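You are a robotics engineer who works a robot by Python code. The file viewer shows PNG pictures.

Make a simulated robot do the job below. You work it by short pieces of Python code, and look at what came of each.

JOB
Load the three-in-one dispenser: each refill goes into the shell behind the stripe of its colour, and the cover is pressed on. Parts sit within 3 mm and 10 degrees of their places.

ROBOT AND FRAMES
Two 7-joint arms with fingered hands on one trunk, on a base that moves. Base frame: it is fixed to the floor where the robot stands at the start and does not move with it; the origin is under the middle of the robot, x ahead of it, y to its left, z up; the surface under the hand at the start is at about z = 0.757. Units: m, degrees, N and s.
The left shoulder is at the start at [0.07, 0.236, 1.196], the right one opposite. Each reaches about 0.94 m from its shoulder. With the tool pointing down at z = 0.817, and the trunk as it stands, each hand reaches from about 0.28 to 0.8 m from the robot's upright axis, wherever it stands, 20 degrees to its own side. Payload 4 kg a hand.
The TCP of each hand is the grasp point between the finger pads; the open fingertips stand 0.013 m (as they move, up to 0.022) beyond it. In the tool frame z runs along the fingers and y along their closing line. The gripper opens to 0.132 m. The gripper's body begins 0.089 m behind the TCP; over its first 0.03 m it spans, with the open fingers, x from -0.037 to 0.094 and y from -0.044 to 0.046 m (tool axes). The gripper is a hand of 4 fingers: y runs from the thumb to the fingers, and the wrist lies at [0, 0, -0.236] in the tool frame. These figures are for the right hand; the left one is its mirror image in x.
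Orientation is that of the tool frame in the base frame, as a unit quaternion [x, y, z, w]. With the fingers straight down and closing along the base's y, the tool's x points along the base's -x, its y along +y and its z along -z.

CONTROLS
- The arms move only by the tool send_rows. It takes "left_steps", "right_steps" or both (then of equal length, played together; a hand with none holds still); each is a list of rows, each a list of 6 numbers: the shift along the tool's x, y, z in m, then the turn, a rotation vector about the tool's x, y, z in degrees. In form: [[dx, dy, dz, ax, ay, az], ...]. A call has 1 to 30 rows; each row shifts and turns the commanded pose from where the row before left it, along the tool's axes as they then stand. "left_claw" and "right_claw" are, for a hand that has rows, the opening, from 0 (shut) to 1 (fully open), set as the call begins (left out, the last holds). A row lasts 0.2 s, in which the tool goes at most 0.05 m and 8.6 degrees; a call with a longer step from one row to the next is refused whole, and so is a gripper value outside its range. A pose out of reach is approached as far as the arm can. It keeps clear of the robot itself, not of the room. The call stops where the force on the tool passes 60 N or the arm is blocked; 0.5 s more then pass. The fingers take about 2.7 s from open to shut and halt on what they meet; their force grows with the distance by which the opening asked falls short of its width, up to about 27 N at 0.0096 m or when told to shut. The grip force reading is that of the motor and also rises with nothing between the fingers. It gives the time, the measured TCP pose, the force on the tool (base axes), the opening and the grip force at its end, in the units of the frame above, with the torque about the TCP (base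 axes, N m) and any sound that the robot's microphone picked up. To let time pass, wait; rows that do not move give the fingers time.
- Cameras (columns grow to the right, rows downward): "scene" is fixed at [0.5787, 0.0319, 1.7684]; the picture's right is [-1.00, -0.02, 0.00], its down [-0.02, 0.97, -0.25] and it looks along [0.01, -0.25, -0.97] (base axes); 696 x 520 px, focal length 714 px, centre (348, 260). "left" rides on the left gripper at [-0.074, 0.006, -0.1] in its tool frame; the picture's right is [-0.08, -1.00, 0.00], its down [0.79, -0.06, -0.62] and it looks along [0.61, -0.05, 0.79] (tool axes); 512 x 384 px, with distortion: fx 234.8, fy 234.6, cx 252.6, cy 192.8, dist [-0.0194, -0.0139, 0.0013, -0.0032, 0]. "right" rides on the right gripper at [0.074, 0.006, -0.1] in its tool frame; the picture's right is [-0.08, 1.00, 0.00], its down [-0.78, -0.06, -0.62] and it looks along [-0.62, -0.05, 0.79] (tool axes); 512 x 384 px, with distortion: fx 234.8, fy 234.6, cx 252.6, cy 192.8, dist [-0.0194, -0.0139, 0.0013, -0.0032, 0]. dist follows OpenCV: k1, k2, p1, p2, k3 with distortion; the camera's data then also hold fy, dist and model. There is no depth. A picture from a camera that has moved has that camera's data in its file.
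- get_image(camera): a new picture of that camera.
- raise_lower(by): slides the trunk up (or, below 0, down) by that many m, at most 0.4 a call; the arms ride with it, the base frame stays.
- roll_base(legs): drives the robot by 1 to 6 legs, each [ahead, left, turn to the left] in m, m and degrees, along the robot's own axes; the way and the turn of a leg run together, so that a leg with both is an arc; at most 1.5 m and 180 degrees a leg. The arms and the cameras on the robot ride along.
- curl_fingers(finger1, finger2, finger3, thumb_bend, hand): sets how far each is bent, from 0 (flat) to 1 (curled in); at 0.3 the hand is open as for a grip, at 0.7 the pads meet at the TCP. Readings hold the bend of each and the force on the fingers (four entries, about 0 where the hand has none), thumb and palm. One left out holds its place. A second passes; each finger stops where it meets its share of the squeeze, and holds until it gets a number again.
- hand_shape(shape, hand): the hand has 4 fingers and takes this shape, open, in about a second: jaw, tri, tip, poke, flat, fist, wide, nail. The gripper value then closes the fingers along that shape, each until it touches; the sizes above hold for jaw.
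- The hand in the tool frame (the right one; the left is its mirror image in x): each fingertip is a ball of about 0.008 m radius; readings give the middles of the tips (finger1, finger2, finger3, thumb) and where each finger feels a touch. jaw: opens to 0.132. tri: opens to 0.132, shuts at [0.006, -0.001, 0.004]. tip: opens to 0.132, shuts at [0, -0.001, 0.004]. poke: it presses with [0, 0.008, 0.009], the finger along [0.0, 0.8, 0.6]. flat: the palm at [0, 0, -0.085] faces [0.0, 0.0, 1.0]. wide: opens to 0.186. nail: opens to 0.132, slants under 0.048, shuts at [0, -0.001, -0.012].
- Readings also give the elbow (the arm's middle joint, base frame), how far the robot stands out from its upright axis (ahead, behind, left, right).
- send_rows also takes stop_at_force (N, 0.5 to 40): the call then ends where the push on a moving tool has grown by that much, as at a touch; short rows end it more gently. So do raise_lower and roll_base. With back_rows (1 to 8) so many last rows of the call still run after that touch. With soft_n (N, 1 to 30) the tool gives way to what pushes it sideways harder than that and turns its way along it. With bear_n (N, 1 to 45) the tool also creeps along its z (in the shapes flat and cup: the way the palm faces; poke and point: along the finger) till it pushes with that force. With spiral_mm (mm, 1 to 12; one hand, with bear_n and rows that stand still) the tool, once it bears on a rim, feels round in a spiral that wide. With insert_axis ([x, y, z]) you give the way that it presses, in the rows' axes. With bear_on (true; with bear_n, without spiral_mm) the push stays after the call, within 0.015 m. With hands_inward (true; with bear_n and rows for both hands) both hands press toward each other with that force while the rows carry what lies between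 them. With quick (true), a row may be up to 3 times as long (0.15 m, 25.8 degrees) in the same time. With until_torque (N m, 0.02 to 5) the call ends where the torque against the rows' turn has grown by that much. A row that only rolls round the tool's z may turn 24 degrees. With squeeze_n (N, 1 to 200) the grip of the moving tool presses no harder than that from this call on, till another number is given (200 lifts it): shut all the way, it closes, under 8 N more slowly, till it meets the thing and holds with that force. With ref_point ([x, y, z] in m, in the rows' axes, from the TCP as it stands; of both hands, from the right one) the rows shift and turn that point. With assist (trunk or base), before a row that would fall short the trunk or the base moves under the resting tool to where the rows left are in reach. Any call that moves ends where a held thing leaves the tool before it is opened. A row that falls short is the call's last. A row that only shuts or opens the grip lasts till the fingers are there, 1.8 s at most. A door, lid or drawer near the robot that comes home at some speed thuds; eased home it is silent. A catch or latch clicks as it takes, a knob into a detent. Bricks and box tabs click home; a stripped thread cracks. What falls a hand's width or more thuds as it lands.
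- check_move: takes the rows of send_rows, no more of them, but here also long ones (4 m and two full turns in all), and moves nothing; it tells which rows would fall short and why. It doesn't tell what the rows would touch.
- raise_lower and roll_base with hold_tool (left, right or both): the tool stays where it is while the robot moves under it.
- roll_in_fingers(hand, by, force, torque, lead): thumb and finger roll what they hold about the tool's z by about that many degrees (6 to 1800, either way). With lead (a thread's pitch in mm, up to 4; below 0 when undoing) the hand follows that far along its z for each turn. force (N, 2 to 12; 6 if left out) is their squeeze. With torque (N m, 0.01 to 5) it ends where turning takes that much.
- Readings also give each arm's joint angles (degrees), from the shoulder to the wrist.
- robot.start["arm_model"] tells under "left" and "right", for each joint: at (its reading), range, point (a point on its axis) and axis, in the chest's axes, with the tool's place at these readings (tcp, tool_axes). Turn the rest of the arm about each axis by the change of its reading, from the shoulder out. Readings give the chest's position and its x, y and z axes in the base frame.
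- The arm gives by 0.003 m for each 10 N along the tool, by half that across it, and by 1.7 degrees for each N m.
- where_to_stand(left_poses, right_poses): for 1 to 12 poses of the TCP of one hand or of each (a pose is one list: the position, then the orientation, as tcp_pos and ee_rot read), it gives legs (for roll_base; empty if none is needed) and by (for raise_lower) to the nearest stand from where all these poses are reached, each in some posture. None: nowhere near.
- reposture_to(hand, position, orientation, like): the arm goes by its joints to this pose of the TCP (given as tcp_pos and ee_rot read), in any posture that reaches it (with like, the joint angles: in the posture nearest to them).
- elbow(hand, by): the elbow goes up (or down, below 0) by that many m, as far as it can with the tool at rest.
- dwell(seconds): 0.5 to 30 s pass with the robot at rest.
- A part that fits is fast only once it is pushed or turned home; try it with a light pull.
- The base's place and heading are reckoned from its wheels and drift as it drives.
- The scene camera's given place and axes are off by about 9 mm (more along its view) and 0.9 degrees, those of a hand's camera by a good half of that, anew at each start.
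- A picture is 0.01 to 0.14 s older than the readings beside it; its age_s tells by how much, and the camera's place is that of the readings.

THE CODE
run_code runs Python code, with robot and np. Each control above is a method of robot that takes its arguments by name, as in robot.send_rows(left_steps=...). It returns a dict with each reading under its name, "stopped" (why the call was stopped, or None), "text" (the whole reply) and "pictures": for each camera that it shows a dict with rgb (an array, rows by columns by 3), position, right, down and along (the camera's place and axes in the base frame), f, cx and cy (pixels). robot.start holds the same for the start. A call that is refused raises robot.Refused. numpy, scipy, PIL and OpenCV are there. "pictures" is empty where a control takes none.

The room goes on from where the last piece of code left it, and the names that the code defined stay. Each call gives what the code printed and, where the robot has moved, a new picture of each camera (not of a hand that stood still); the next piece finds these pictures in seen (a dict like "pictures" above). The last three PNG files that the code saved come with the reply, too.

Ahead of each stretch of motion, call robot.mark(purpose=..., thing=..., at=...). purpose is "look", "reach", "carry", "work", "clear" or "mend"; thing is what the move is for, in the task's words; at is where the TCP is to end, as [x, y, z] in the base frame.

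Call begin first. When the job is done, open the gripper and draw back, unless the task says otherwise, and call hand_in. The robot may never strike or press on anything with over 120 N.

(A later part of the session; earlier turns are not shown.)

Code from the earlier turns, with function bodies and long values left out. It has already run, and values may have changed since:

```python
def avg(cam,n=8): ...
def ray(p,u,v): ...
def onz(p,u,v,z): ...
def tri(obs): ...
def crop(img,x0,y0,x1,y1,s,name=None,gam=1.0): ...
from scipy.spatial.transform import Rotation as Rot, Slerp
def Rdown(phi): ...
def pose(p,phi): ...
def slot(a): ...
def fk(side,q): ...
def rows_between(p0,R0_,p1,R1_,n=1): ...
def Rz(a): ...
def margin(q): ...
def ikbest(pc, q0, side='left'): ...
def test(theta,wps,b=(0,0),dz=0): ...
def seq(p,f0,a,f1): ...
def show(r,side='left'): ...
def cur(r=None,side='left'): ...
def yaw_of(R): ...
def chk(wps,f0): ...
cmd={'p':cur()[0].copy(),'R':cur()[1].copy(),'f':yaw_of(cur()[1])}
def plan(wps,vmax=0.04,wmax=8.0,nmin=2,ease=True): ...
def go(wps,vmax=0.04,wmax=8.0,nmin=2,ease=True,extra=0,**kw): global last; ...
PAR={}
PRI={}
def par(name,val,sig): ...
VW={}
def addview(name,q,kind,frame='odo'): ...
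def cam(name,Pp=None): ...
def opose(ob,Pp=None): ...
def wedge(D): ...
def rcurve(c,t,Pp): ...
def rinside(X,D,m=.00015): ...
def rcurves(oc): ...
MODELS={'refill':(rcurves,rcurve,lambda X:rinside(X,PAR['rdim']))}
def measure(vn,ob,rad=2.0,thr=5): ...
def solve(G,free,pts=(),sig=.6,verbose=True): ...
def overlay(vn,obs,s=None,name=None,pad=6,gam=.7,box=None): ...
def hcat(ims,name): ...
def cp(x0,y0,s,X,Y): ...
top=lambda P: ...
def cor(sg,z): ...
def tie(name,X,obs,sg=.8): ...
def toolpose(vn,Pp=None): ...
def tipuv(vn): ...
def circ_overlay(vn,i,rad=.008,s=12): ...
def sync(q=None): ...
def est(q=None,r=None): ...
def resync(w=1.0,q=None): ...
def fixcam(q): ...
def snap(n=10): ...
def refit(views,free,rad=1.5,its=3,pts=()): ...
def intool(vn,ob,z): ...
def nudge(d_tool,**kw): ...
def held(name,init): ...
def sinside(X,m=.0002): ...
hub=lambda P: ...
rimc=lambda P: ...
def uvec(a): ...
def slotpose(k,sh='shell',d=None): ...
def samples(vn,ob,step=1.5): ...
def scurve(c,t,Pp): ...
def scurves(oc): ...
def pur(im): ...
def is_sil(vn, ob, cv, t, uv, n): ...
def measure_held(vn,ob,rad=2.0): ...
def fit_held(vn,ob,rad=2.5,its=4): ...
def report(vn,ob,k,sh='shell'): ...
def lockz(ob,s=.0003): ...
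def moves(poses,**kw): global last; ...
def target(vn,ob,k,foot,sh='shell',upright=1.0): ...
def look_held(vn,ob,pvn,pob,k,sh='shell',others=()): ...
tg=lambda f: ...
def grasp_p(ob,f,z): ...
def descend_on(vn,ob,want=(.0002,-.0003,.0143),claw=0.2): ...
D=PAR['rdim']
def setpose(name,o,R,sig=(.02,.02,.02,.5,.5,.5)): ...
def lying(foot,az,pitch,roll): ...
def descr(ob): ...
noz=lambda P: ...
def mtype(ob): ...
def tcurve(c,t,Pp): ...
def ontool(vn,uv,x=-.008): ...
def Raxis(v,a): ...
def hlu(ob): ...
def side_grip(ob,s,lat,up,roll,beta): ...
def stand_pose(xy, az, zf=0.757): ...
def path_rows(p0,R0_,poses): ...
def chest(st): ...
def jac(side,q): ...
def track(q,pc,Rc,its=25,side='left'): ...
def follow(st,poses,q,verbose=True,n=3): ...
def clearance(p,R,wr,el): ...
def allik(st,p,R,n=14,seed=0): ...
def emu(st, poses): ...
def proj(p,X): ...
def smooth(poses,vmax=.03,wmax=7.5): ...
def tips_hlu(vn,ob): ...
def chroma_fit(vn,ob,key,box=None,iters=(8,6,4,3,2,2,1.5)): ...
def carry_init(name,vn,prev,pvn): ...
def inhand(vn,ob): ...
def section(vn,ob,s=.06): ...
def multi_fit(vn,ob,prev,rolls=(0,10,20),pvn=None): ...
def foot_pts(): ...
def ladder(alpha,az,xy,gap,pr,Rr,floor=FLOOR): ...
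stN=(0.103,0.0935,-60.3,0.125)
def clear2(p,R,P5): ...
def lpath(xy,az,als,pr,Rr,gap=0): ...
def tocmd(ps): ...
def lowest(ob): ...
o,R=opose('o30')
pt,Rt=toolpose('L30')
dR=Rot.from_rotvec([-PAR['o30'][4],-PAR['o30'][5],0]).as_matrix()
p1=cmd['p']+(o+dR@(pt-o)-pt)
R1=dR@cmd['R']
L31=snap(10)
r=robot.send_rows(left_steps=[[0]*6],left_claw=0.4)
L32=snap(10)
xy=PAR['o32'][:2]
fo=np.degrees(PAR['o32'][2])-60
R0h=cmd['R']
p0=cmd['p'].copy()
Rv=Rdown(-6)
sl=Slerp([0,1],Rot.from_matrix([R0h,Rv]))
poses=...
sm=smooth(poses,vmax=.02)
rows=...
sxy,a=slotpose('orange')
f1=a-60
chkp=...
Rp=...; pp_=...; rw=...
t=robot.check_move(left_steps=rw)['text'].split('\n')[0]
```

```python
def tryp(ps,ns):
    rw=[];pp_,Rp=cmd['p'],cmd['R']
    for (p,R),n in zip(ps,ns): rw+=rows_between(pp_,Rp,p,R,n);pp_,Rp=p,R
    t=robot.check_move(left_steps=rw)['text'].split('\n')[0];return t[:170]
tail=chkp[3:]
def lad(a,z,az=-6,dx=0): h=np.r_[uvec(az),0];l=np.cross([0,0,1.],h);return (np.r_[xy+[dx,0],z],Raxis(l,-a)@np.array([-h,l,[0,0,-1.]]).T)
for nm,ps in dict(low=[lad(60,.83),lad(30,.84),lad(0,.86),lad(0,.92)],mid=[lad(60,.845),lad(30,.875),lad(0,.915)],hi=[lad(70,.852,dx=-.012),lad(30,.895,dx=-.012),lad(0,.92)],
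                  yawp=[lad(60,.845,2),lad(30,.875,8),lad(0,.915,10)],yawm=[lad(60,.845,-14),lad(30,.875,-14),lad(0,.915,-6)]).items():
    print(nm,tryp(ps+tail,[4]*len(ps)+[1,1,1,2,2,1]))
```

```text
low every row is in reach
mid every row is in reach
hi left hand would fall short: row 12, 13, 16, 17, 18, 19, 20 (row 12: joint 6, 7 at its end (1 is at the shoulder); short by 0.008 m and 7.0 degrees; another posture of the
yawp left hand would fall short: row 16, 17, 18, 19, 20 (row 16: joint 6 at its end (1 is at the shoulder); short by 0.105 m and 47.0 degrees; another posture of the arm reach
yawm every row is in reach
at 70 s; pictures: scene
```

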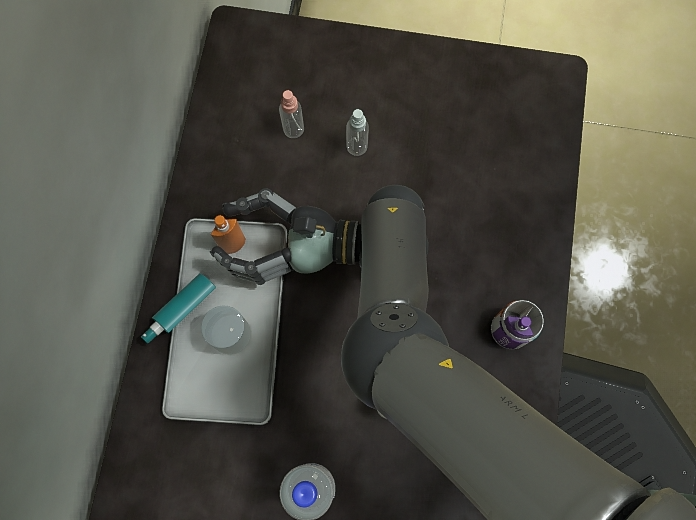

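```python
pg=np.r_[xy,.867]
robot.mark(purpose='reach',thing='orange refill',at=[float(x) for x in pg])
ps=[lad(60,.834,-8,-.002),lad(30,.856,-8),lad(3,.902,-6),(np.r_[xy,.922],Rdown(fo))]
print(tryp(ps+tail[1:],[4,4,4,3,1,1,2,2,1]))
r=moves(smooth(ps,vmax=.02));print(r['left_elbow'])
cmd['f']=yaw_of(cmd['R'])
if r['stopped'] is None:
    r=robot.hand_shape(shape='tip',hand='left');last=r;show(r)
L33=snap(10);addview('L33',L33,'left');PRI['v_L33'][1][:]=[.0015,.0015,.0006,.0015,.0015,.003]
refit(dict(L33=['o32']),['v_L33'],rad=3.5,its=4);print(PAR['v_L33'],intool('L33','o32',D[2]))
overlay('L33',['o32'],name='a.png',pad=25)
```

```text
every row is in reach
t 75.6 stopped None | p [0.7502, -0.2616, 0.9229] q [-0.522, 0.853, 0.001, 0.001] F [0.0, 0.8, -0.4] T [-0.03, -0.03, -0.01] w 0.0516 gf 0.1
  ff [0.0, 0.0, 0.0, 0.1, 0.0, 0.0] tips [[-0.0232, 0.0344, 0.0058], [0.0001, 0.034, 0.0053], [0.0228, 0.0336, 0.0048], [0.0003, -0.0359, 0.0038]] j [91.3, 39.0, -110.8, 60.8, -72.9, 10.3, -33.6] base [0.103, 0.0935, -60.3] chest [0.1065, 0.0928, 1.3176]
   ["left joints allow a turn about the tool's z of: [150.0, -210.0]"]
[0.6573, 0.0005, 1.315]
t 76.5 stopped None | p [0.7503, -0.2615, 0.9231] q [-0.521, 0.853, 0.001, 0.001] F [0.0, 0.3, -0.1] T [-0.01, -0.01, 0.0] w 0.1314 gf 0.0
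  ff [0.0, 0.0, 0.0, 0.1, 0.0, 0.0] tips [[-0.0229, 0.0974, -0.007], [0.0001, 0.073, 0.0059], [0.0228, 0.0965, -0.0067], [-0.0005, -0.0737, 0.0053]] j [91.3, 39.0, -110.8, 60.8, -72.9, 10.3, -33.8] base [0.103, 0.0935, -60.3] chest [0.1064, 0.0928, 1.3176]
edges 251 med 0.20715371309070443 pts rms 0
[ 0.0008 -0.0007 -0.0004 -0.0006  0.0003 -0.0005] (array([-0.0001, -0.0015,  0.0699]), array([122.7799,   0.    ,   0.    ]))
at 77 s; pictures: scene, left, a.png
```

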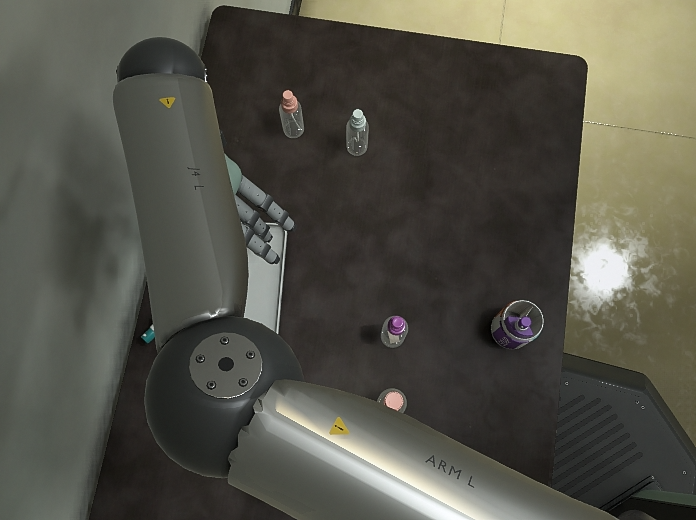

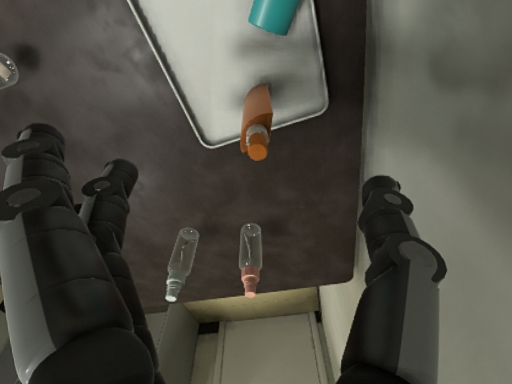

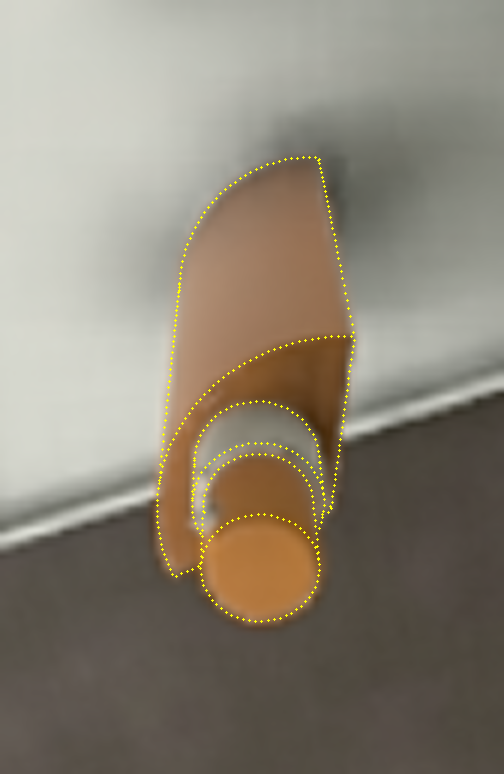

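```python
def descend_on(vn,ob,want=(.0002,-.0003,.0141),claw=0.2,n=10):
    p,R=toolpose(vn);x,_=intool(vn,ob,D[2]);d=R@(x-np.array(want));p0=cmd['p'].copy();R0c=cmd['R']
    w=np.sin(np.pi*(np.arange(n)+.5)/n);w=np.cumsum(w)/w.sum()
    return moves([(p0+d*[min(1,2*t),min(1,2*t),t],R0c,1) for t in w],left_claw=claw)
r=descend_on('L33','o32');print(r.get('left_touch'))
L34=snap(10);addview('L34',L34,'left');PRI['v_L34'][1][:]=[.0015,.0015,.0006,.0015,.0015,.003]
refit(dict(L34=['o32']),['v_L34'],rad=3,its=4);print(PAR['v_L34'],intool('L34','o32',D[2]))
overlay('L34',['o32'],name='a.png',pad=25)
```

```text
t 79.0 stopped None | p [0.7522, -0.2627, 0.8656] q [-0.521, 0.853, 0.001, 0.001] F [0.1, 1.2, 0.2] T [-0.01, 0.01, -0.01] w 0.0313 gf 4.9
  ff [0.0, 0.0, 0.0, 0.0, 0.1, 0.0] tips [[-0.0224, 0.1035, -0.0119], [0.0004, 0.0196, 0.0039], [0.0231, 0.1027, -0.0128], [0.0003, -0.027, 0.0045]] j [85.2, 36.3, -111.5, 54.8, -67.5, 10.3, -35.6] base [0.103, 0.0935, -60.3] chest [0.1064, 0.0929, 1.3176]
   ["left joints allow a turn about the tool's z of: [150.0, -220.0]"]
None
edges 337 med 0.2966206099667321 pts rms 0
[-0.0003 -0.      0.001   0.0008 -0.0001 -0.0003] (array([0.0008, 0.0001, 0.0132]), array([122.7799,   0.    ,   0.    ]))
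at 79 s; pictures: scene, left, a.png
```

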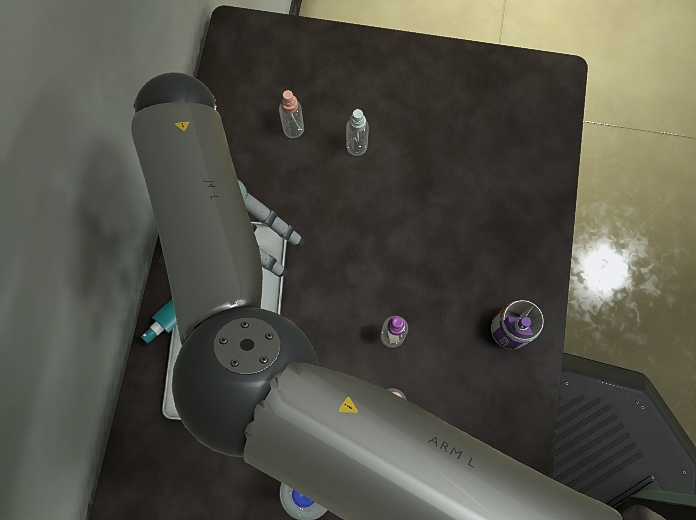

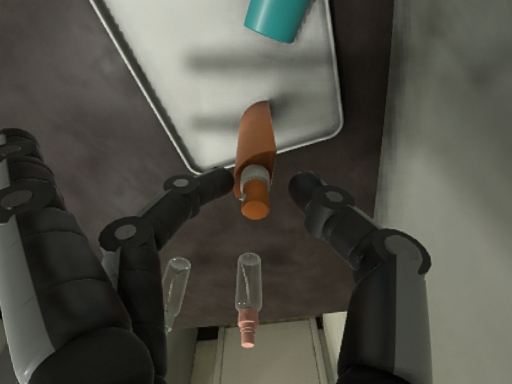

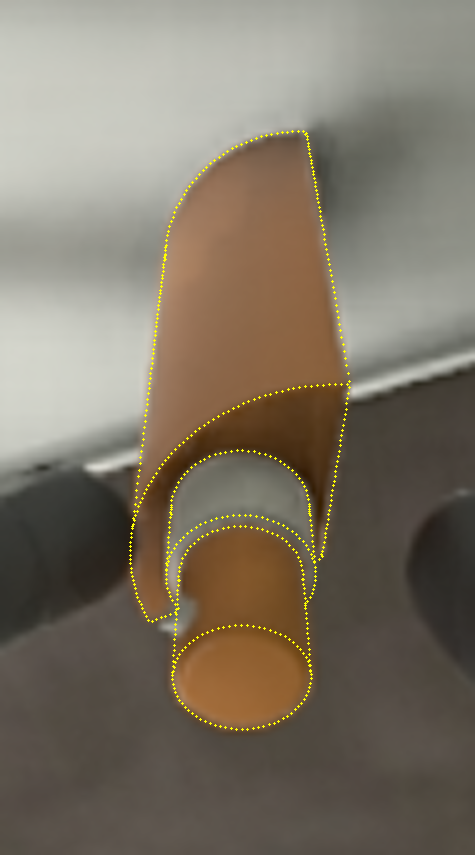

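```python
r=moves([(cmd['p']+cmd['R']@[0.0006,0.0008,-0.0014],cmd['R'],1)],left_claw=0.17)
L35=snap(10);addview('L35',L35,'left');PRI['v_L35'][1][:]=[.0015,.0015,.0006,.0015,.0015,.003]
refit(dict(L35=['o32']),['v_L35'],rad=3,its=4);x,_=intool('L35','o32',D[2]);print(PAR['v_L35'],x,r.get('left_touch'))
if abs(x[0])<.0012 and .0137<x[2]<.0158:
    r=robot.send_rows(left_steps=[[0]*6]*7,left_claw=0.0,squeeze_n=8);last=r;show(r);print(r.get('left_touch'))
    L36=snap(10);addview('L36',L36,'left');PAR['v_L36'][:]=np.r_[toolpose('L35')[0]-L36['tp'],0,0,0]
    held('o36','o32');lockz('o36');fit_held('L36','o36');print(intool('L36','o36',D[2]))
    overlay('L36',['o36'],name='a.png',pad=25)
```

```text
t 79.7 stopped None | p [0.753, -0.2641, 0.8669] q [-0.521, 0.853, 0.001, 0.001] F [-0.1, -0.1, 0.6] T [0.02, 0.03, 0.02] w 0.023 gf 0.0
  ff [0.0, 0.0, 0.0, 0.0, 0.0, 0.0] tips [[-0.0229, 0.0977, -0.0083], [0.0005, 0.0181, 0.0054], [0.023, 0.1021, -0.0111], [-0.0003, -0.0232, 0.0042]] j [85.3, 36.0, -111.5, 54.5, -67.6, 10.5, -35.7] base [0.103, 0.0935, -60.3] chest [0.1064, 0.0928, 1.3176]
   ["left joints allow a turn about the tool's z of: [150.0, -220.0]"]
edges 310 med 0.20180978171181474 pts rms 0
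[ 0.0003  0.0015  0.0006 -0.001  -0.0017 -0.0007] [0.0007 0.001  0.0148] None
t 81.9 stopped None | p [0.7531, -0.2642, 0.8669] q [-0.521, 0.853, 0.001, 0.001] F [-0.6, -0.6, -0.3] T [0.02, 0.0, -0.04] w 0.0096 gf 7.3
  ff [0.0, 8.0, 0.1, 0.1, 7.9, 0.0] tips [[-0.023, 0.0785, 0.0027], [0.0006, 0.0129, 0.0057], [0.0226, 0.0854, -0.0003], [-0.0002, -0.0164, 0.0039]] j [85.3, 36.1, -111.5, 54.5, -67.6, 10.5, -35.7] base [0.103, 0.0935, -60.3] chest [0.1064, 0.0928, 1.3176]
   ["left joints allow a turn about the tool's z of: [150.0, -220.0]"]
[None, [0.0015, 0.0083, 0.0067], None, [0.0005, -0.0086, 0.0048]]
edges 196 med 0.19338051047011212 pts rms 0
  o36 [ 0.7551 -0.2661  0.7612  2.2312 -0.0185 -0.0276] +- [0.0003 0.0002 0.0003 0.0159 0.0019 0.0024]
(array([ 0.0015, -0.0005,  0.0149]), array([127.8288,   1.8066,  -0.5965]))
at 82 s; pictures: scene, left, a.png
```

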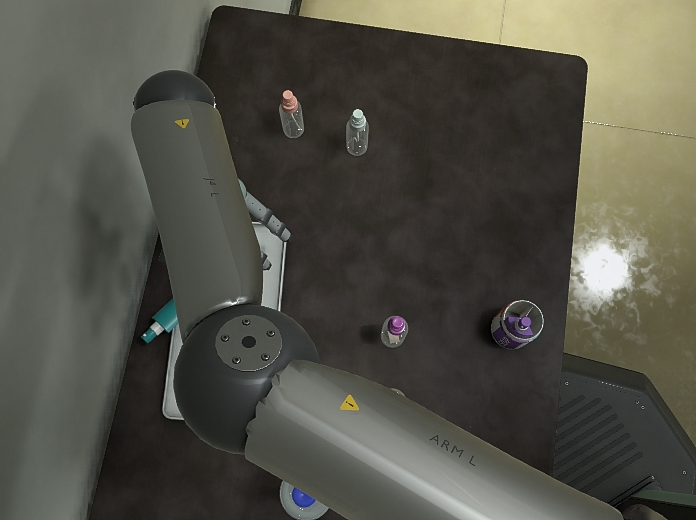

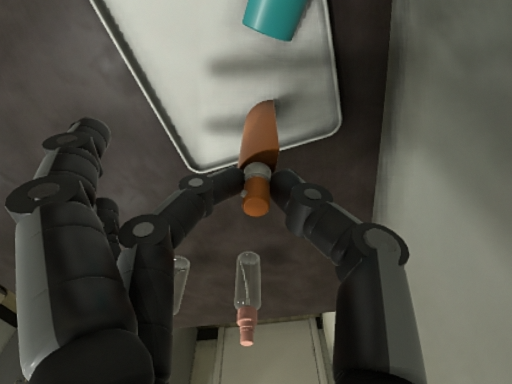

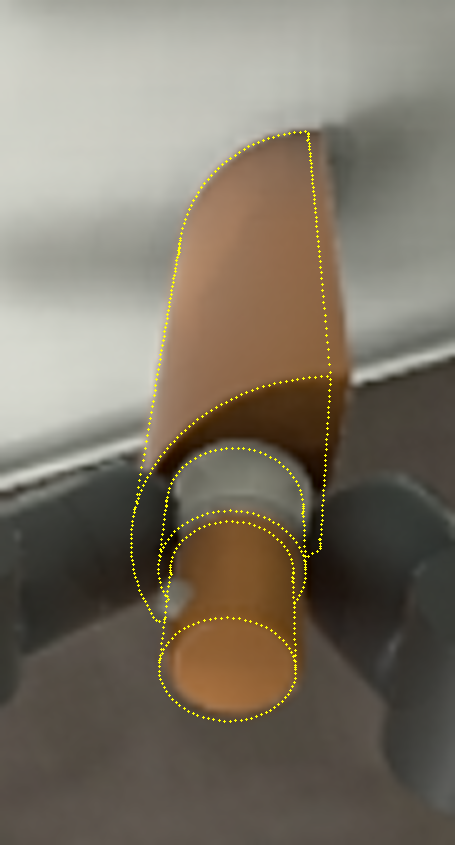

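```python
def fit_up(vn,ob,o,R,yaws=(-14,-7,0,7),shifts=((0,0),)):
    best=None
    for dy in yaws:
        for sh_ in shifts:
            setpose(ob,o+np.r_[sh_,0],R@Rz(dy));lockz(ob);m_=chroma_fit(vn,ob,ob[0],iters=(5,4,3,2,1.5));sc=m_[0]/m_[1]**2
            if best is None or sc<best[0]: best=(sc,PAR[ob].copy(),m_)
    PAR[ob]=best[1];print('fit',best[2],'yaw',np.degrees(PAR[ob][3]).round(1),'lean',np.degrees(PAR[ob][4:]).round(2))
o,R=opose('o32');fit_up('L36','o36',o,R,shifts=((0,0),(.002,-.001)))
print(intool('L36','o36',D[2]+.0095))
hcat([overlay('L35',['o32'],6,box=(215,85,300,230)),overlay('L36',['o36'],6,box=(215,85,300,230))],'a.png')
```

```text
fit (np.float64(0.17183069148056465), 249) yaw 122.1 lean [-1.07 -1.58]
(array([ 0.0002, -0.0008,  0.0054]), array([122.0455,   1.7447,  -0.7723]))
at 82 s; pictures: a.png
```

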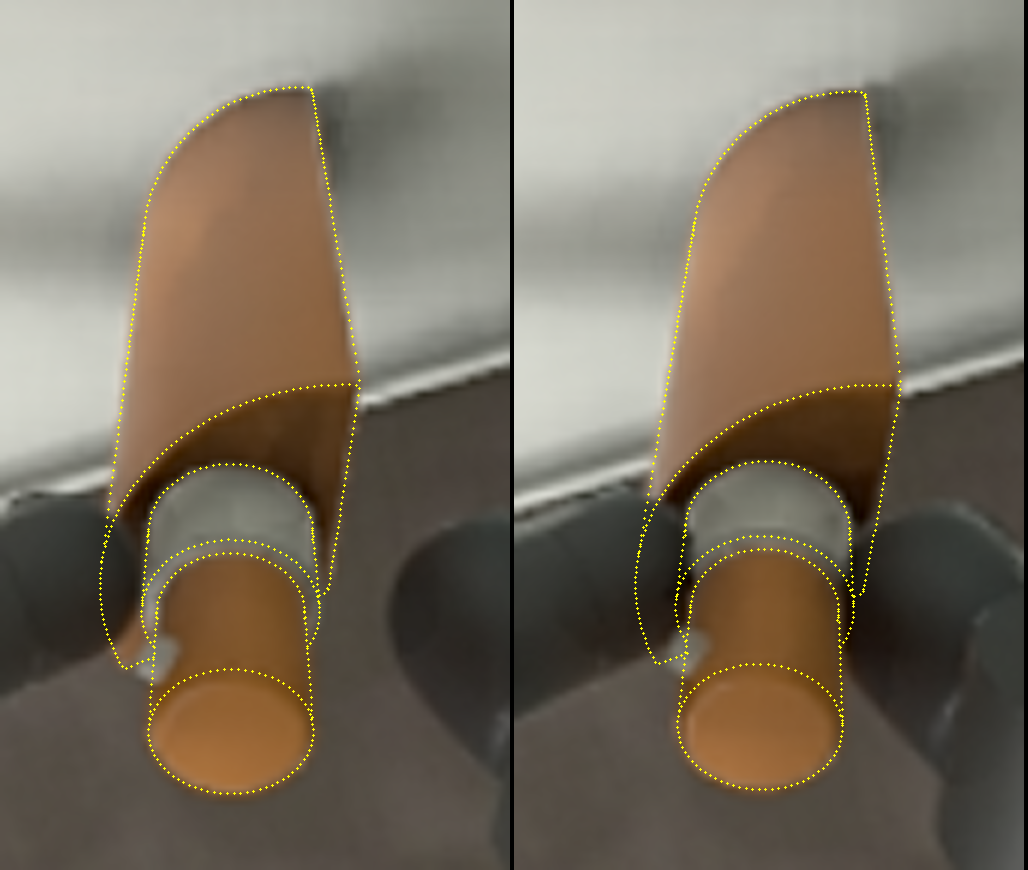

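```python
robot.mark(purpose='carry',thing='orange refill',at=[float(sxy[0]),float(sxy[1]),0.866])
r=moves([(cmd['p']+[0,0,.004],cmd['R'],3)],extra=2);print(r.get('left_touch'))
L37=snap(10);addview('L37',L37,'left');carry_init('o37','L37','o36','L36');o,R=opose('o37');fit_up('L37','o37',o,R,yaws=(0,),shifts=((0,0),(-.002,.001)))
print(intool('L37','o37',D[2]+.0095),lowest('o37'))
hcat([overlay('L36',['o36'],6,box=(215,85,300,230)),overlay('L37',['o37'],6,box=(215,85,300,230))],'a.png')
```

```text
t 83.0 stopped None | p [0.7498, -0.263, 0.8709] q [-0.521, 0.853, 0.001, 0.001] F [-1.1, 0.2, -1.3] T [-0.01, 0.03, -0.04] w 0.0095 gf 8.3
  ff [0.0, 7.8, 0.1, 0.0, 7.9, 0.1] tips [[-0.023, 0.0785, 0.0027], [0.0006, 0.0129, 0.0057], [0.0226, 0.0854, -0.0003], [-0.0002, -0.0164, 0.0039]] j [85.7, 36.3, -111.3, 55.2, -68.1, 10.3, -35.4] base [0.103, 0.0935, -60.3] chest [0.1065, 0.0927, 1.3176]
   ["left joints allow a turn about the tool's z of: [150.0, -220.0]"]
[None, [-0.0002, 0.0076, 0.0051], None, [-0.001, -0.009, 0.004]]
fit (np.float64(0.18881201375982343), 252) yaw 122.1 lean [-0.96 -1.8 ]
(array([ 0.0002, -0.0008,  0.0054]), array([122.0688,   1.7656,  -1.0148])) 2.7
at 83 s; pictures: scene, left, a.png
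```

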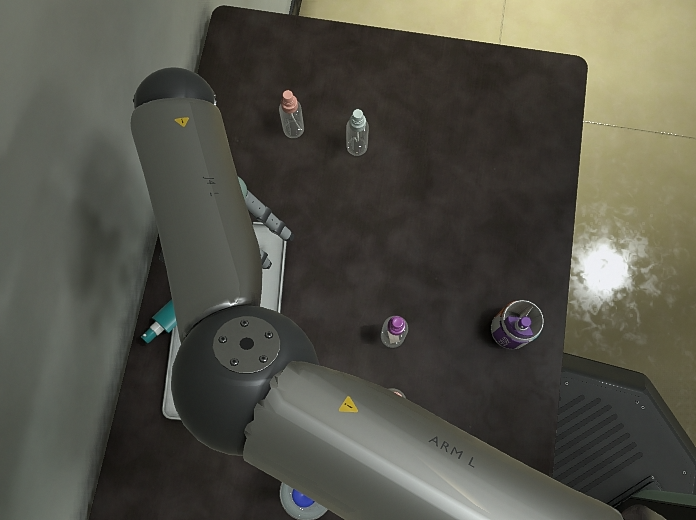

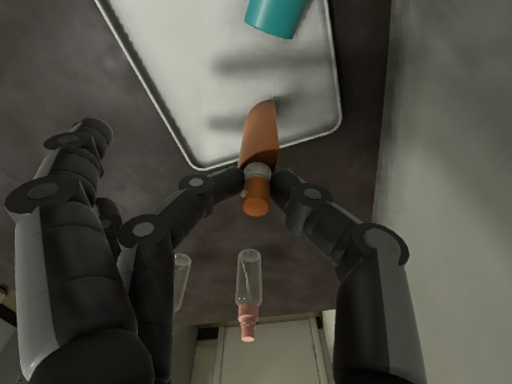

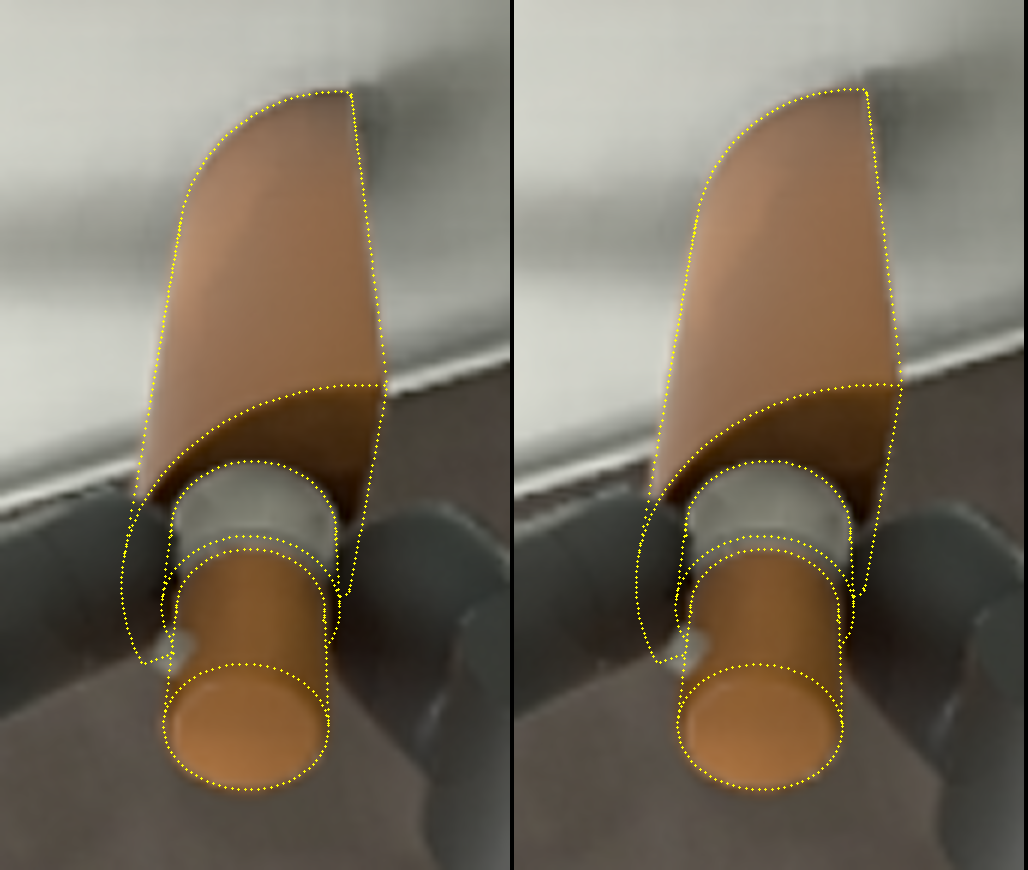

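```python
PAR['shell'][:2]=PAR['shell2'][:2];PAR['pin'][:2]=slotpose('purple')[0]
pH,RH=target('L37','o37','orange',[.0175,0,.020]);print(pH,yaw_of(RH))
p0=cmd['p'].copy();f0=yaw_of(cmd['R']);f1=yaw_of(RH)
ps=[(p0+[-.003,0,.03],Rdown(f0-4)),(np.array([.66,-.262,.955]),Rdown(f0-50)),(np.array([.50,-.245,.98]),Rdown(f0-125)),(pH+[.02,-.035,.018],Rz(14)@RH),(pH,RH)]
r=moves(smooth(ps,vmax=.028,wmax=8.0))
L38=snap(14);addview('L38',L38,'left');VW['L38']['occ']=['o38','pin'];PRI['v_L38'][1][:]=[.002,.002,.0006,.0015,.0015,.003]
carry_init('o38','L38','o37','L37')
hcat([overlay('L38',['o38','shell'],7,box=(210,55,310,225)),crop(L38['f32'],210,55,310,225,7,None,.7)],'a.png')
```

```text
[ 0.3581 -0.1545  0.9614] -128.0547661280884
t 89.1 stopped None | p [0.3572, -0.1511, 0.9641] q [0.9, 0.436, 0.01, 0.016] F [0.2, 0.0, -0.2] T [0.01, 0.0, 0.01] w 0.0095 gf 8.2
  ff [0.0, 8.1, 0.1, 0.0, 8.0, 0.1] tips [[-0.023, 0.0785, 0.0027], [0.0003, 0.0122, 0.0062], [0.0228, 0.0872, -0.0001], [-0.0002, -0.0164, 0.0039]] j [104.6, 22.1, -115.6, 134.8, -67.8, -5.6, -139.1] base [0.103, 0.0935, -60.3] chest [0.1052, 0.0926, 1.322]
   ["left joints allow a turn about the tool's z of: [30.0, -310.0]"]
at 89 s; pictures: scene, left, a.png
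```

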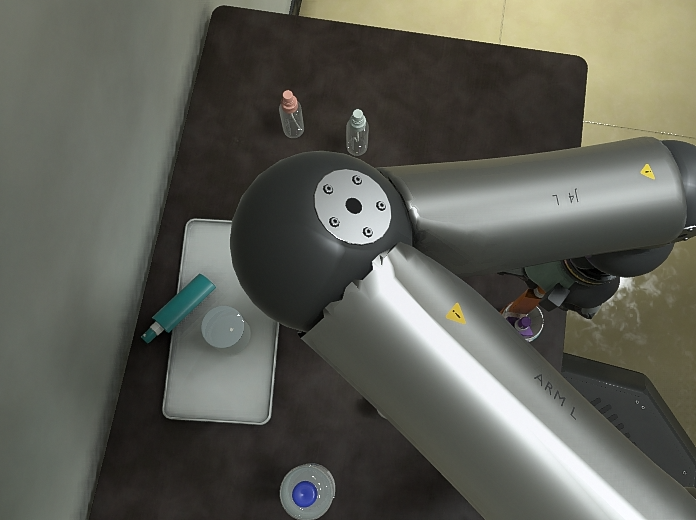

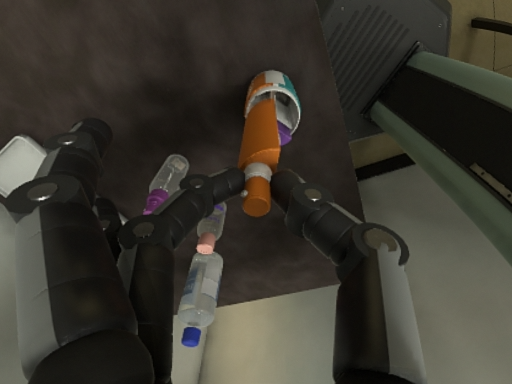

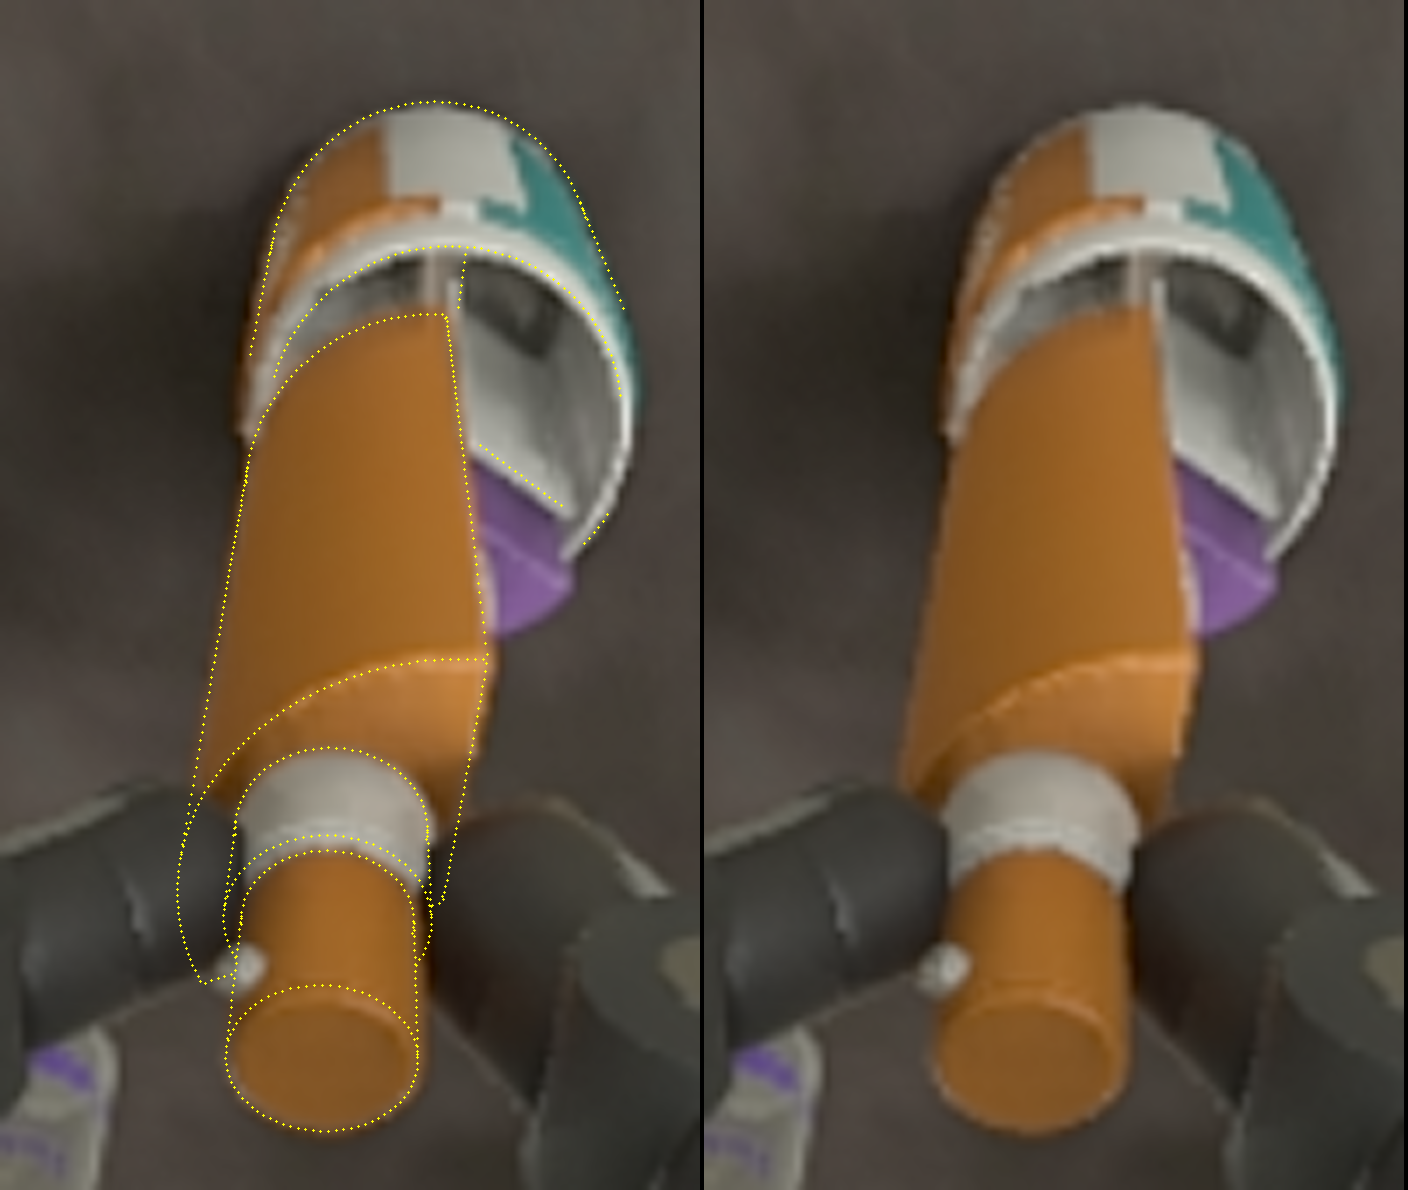

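```python
par('stripe',[np.radians(37)],.1)
_sc,_scs=scurve,scurves
def scurve2(c,t,Pp):
    if c[0]=='stripe':
        t=np.asarray(t,float);a=np.radians(120*c[1])+c[2]*Pp['stripe'][0];Rb=Pp['sdim'][0]+.0001;return np.c_[np.full_like(t,Rb*np.cos(a)),np.full_like(t,Rb*np.sin(a)),.012+t*.042]
    return _sc(c,t,Pp)
def scurves2(oc):
    cs=[c for c in _scs(oc) if c[0]!='ridge_div'];az=np.arctan2(oc[1],oc[0]);lim=np.arccos(min(1,PAR['sdim'][0]/np.hypot(oc[0],oc[1])))-.25
    for k in range(3):
        for s in (1,-1):
            if abs((np.radians(120*k)+s*PAR['stripe'][0]-az+np.pi)%(2*np.pi)-np.pi)<lim: cs.append(('stripe',k,s))
    return cs
MODELS['shell']=(scurves2,scurve2,sinside)
par('shellA',PAR['shell0'],[.005,.005,.1])
refit({v:['shellA'] for v in ('L0','L1','L7','L8','S0')},['shellA','stripe'],rad=2.5,its=4);print(np.degrees(PAR['shellA'][2]),np.degrees(PAR['stripe']))
par('shell',PAR['shell'],[.003,.003,.1]);PRI['v_L38'][1][:]=[.0006]*3+[.0015]*3
refit(dict(L38=['shell']),['shell','v_L38'],rad=2.5,its=4);print(np.degrees(PAR['shell'][2]),PAR['v_L38'])
carry_init('o38','L38','o37','L37');o,R=opose('o38');fit_up('L38','o38',o,R,yaws=(0,));report('L38','o38','orange');print(intool('L38','o38',D[2]+.0095))
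overlay('L38',['o38','shell'],10,'a.png',box=(225,60,310,175))
```

```text
edges 667 med 0.10312363109325398 pts rms 0
  shellA [ 0.3512 -0.137   0.8835] +- [0.     0.     0.0052]
  stripe [0.6911] +- [0.0051]
50.61995307121056 [39.5975]
edges 121 med 0.1055212409524978 pts rms 0
  shell [ 0.3502 -0.1376  0.9181] +- [0.0007 0.0007 0.0107]
52.604543528589346 [-0.     -0.     -0.0001 -0.0001  0.0004  0.    ]
fit (np.float64(0.28014515745909535), 279) yaw -69.1 lean [-0.03 -0.22]
foot in slot axes (radial, tangential, above rim) mm [14.9   0.6  22.61] shoulder [14.73  0.29] yaw -1.7
(array([-0.0001, -0.0012,  0.0051]), array([-69.0963,  -0.1014,   0.195 ]))
at 89 s; pictures: a.png
```

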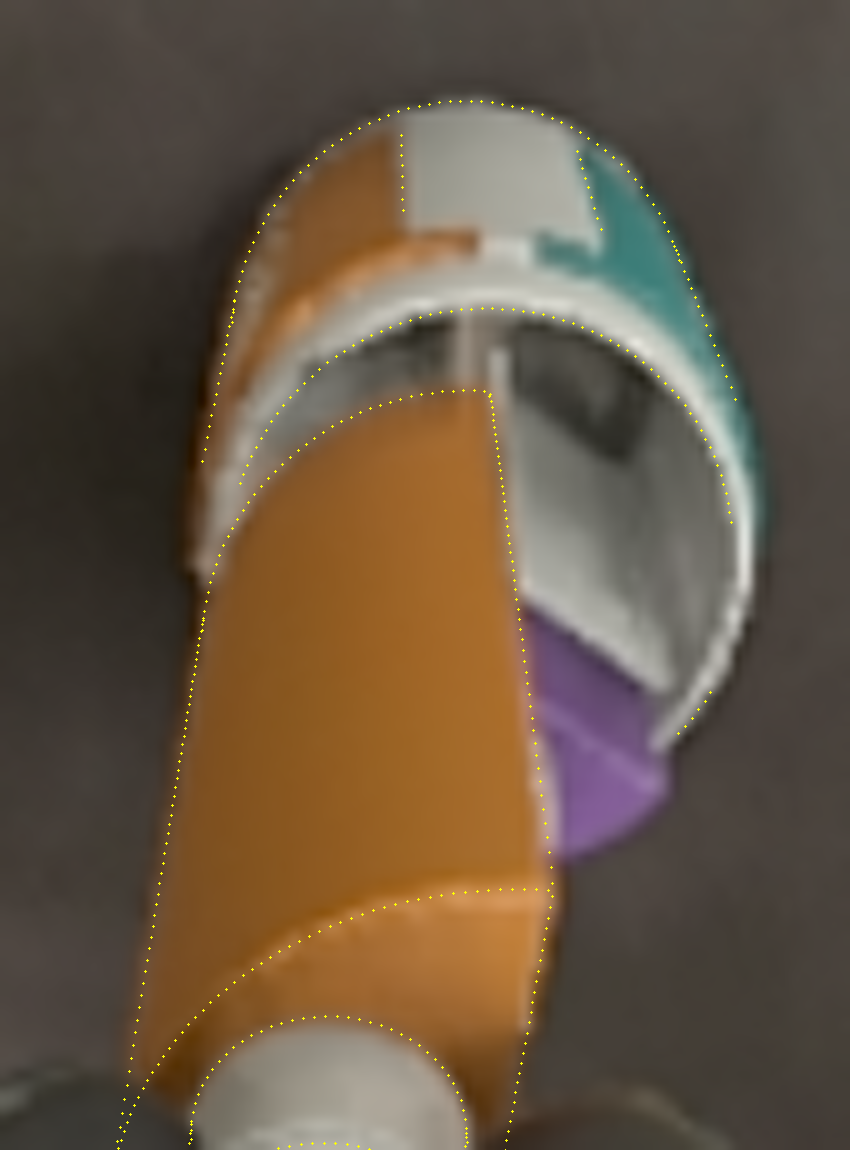

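```python
import inspect
print(cmd)
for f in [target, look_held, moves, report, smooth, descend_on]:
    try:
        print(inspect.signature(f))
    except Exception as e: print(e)
p,R=target('L38','o38','orange',[.0128,0,.003])
print(p, yaw_of(R), R)
print(cur())
print(last['text'][:1500])
```

```text
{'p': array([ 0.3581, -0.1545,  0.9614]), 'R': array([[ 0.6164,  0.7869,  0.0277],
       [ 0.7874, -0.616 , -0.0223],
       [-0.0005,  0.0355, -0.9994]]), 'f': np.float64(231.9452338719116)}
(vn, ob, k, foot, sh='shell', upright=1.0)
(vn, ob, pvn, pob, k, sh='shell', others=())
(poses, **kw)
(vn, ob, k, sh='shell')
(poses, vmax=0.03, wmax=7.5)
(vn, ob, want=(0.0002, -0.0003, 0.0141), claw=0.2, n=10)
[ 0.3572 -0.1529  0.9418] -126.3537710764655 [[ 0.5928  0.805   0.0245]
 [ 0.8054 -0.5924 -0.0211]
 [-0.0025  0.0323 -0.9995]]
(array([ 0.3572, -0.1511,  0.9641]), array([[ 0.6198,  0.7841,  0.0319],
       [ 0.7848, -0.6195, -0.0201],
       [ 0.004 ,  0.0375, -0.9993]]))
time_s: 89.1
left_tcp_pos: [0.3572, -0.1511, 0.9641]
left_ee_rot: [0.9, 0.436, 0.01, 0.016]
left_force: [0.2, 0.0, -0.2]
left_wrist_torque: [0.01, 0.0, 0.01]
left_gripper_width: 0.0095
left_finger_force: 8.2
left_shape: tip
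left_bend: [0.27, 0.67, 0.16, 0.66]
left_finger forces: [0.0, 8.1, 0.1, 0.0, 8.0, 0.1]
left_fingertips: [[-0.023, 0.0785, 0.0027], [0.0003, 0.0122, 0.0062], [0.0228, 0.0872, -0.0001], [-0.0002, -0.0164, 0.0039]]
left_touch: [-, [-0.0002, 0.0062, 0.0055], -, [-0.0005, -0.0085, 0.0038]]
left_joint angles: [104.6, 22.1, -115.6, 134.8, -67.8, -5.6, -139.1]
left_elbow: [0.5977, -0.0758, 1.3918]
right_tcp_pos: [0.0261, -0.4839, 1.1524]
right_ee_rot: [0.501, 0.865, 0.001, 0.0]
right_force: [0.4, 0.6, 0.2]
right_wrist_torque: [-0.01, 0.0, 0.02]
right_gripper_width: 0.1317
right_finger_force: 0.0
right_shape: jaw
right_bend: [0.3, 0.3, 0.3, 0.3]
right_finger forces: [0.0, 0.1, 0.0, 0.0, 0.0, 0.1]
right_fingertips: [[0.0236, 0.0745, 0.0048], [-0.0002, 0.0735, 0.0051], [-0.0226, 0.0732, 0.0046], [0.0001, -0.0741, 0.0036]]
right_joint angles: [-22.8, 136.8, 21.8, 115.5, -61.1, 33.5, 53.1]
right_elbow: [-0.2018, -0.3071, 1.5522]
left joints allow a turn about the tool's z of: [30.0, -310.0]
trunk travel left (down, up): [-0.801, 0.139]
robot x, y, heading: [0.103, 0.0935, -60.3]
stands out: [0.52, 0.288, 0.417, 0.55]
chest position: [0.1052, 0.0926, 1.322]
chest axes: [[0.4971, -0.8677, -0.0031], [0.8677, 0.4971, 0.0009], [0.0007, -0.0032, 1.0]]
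at 89 s; pictures: none, as the robot has not moved
```

```python
robot.mark(purpose='carry',thing='orange refill',at=[0.357,-0.150,0.862])
p,R=target('L38','o38','orange',[.0130,0,.003])
r=moves([(p,R,3)])
show(r)
look_held('L39','o39','L38','o38','orange',others=('pin',))
```

```text
t 90.1 stopped None | p [0.3558, -0.1505, 0.9413] q [0.892, 0.451, 0.006, 0.015] F [-0.1, -0.1, -0.1] T [0.0, 0.01, 0.0] w 0.0095 gf 8.1
  ff [0.0, 8.3, 0.0, 0.0, 8.0, 0.0] tips [[-0.023, 0.0785, 0.0027], [0.0003, 0.0122, 0.0062], [0.0228, 0.0872, -0.0001], [-0.0002, -0.0164, 0.0039]] j [102.4, 21.8, -116.8, 134.1, -67.2, -8.2, -137.8] base [0.103, 0.0935, -60.3] chest [0.1056, 0.0921, 1.3161]
   ["left joints allow a turn about the tool's z of: [30.0, -310.0]"]
t 90.1 stopped None | p [0.3558, -0.1505, 0.9413] q [0.892, 0.451, 0.006, 0.015] F [-0.1, -0.1, -0.1] T [0.0, 0.01, 0.0] w 0.0095 gf 8.1
  ff [0.0, 8.3, 0.0, 0.0, 8.0, 0.0] tips [[-0.023, 0.0785, 0.0027], [0.0003, 0.0122, 0.0062], [0.0228, 0.0872, -0.0001], [-0.0002, -0.0164, 0.0039]] j [102.4, 21.8, -116.8, 134.1, -67.2, -8.2, -137.8] base [0.103, 0.0935, -60.3] chest [0.1056, 0.0921, 1.3161]
   ["left joints allow a turn about the tool's z of: [30.0, -310.0]"]
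edges 111 med 0.19814441975194783 pts rms 0
view corr [ 0.0001  0.0003 -0.0001  0.0002  0.0007  0.    ]
foot in slot axes (radial, tangential, above rim) mm [12.72 -0.96  1.01] shoulder [12.6  -0.47] yaw 0.16
at 90 s; pictures: scene, left
```

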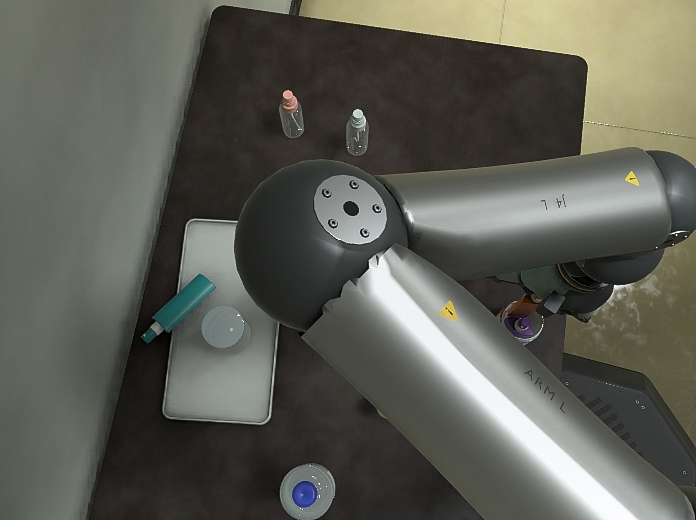

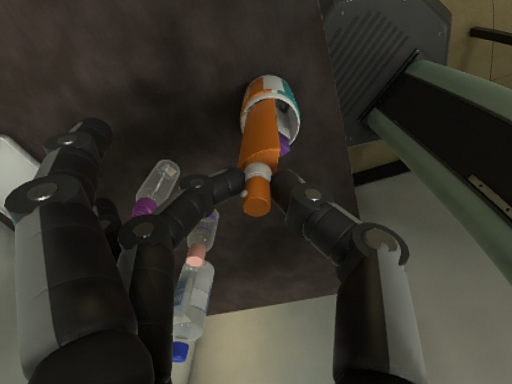

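```python
overlay('L39',['shell','o39'],8,'ov.png',box=(225,65,315,225))
```

```text
at 90 s; pictures: ov.png
```

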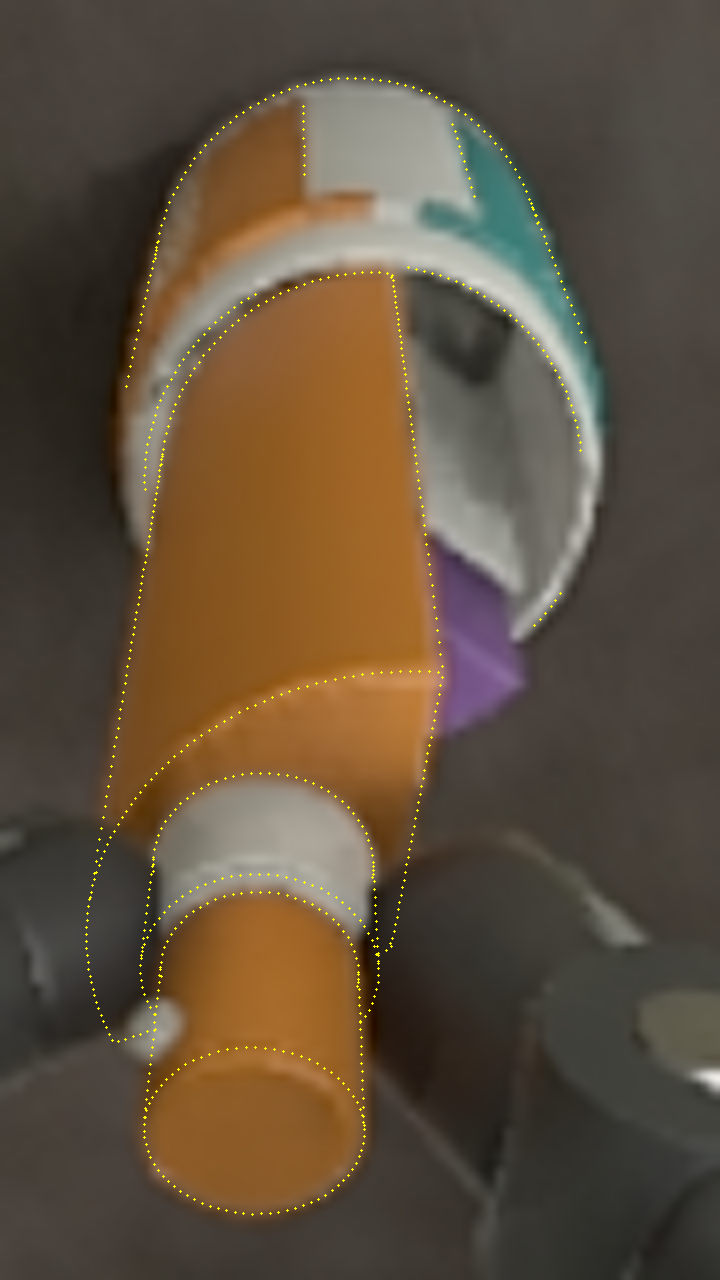

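```python
tg=lambda f:target('L39','o39','orange',f,upright=0)
ps=[(*tg([.0130,0,-.0015]),1),(*tg([.0139,0,-.004]),1),(*tg([.0139,0,-.009]),2),(*tg([.0135,0,-.022]),3)]
r=moves(ps,stop_at_force=2.5)
look_held('L40','o40','L39','o39','orange',others=('pin',))
```

```text
t 91.8 stopped None | p [0.3563, -0.1539, 0.9185] q [0.892, 0.451, 0.006, 0.016] F [0.4, 0.3, -1.2] T [0.01, 0.01, -0.01] w 0.0095 gf 7.9
  ff [0.0, 8.4, 0.0, 0.0, 7.9, 0.1] tips [[-0.023, 0.0785, 0.0027], [0.0003, 0.0122, 0.0062], [0.0228, 0.0872, -0.0001], [-0.0002, -0.0164, 0.0039]] j [99.5, 21.1, -118.6, 131.6, -66.2, -11.2, -139.8] base [0.103, 0.0935, -60.3] chest [0.1056, 0.0921, 1.3161]
   ["left joints allow a turn about the tool's z of: [30.0, -310.0]"]
edges 120 med 0.19405019724394681 pts rms 0
view corr [ 0.0006  0.0006  0.0004  0.0005  0.0003 -0.0001]
foot in slot axes (radial, tangential, above rim) mm [ 15.29  -1.07 -20.75] shoulder [15.05 -0.72] yaw 0.17
at 92 s; pictures: scene, left
```

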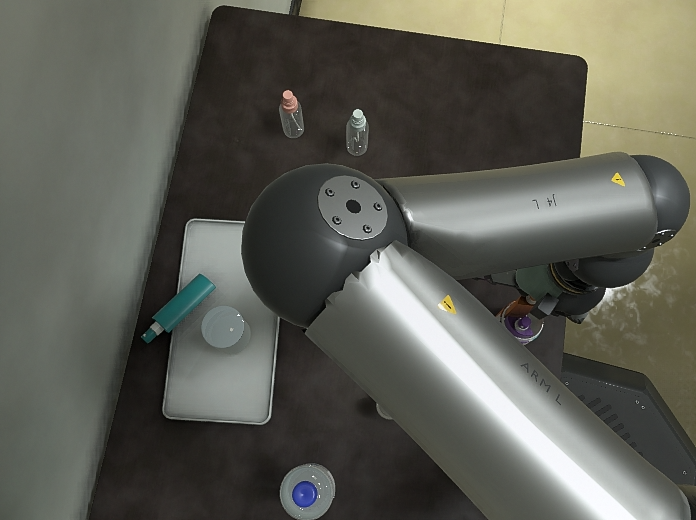

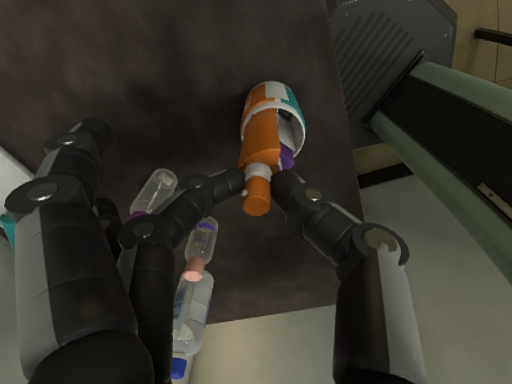

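```python
overlay('L40',['shell','o40'],8,'ov.png',box=(225,65,315,225))
print(PAR['shell'], cmd['p'], cur()[0])
print(tg([.0135,0,-.022])[0])
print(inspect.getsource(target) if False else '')
```

```text
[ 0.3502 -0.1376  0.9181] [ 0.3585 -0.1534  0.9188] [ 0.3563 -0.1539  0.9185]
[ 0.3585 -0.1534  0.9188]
at 92 s; pictures: ov.png
```

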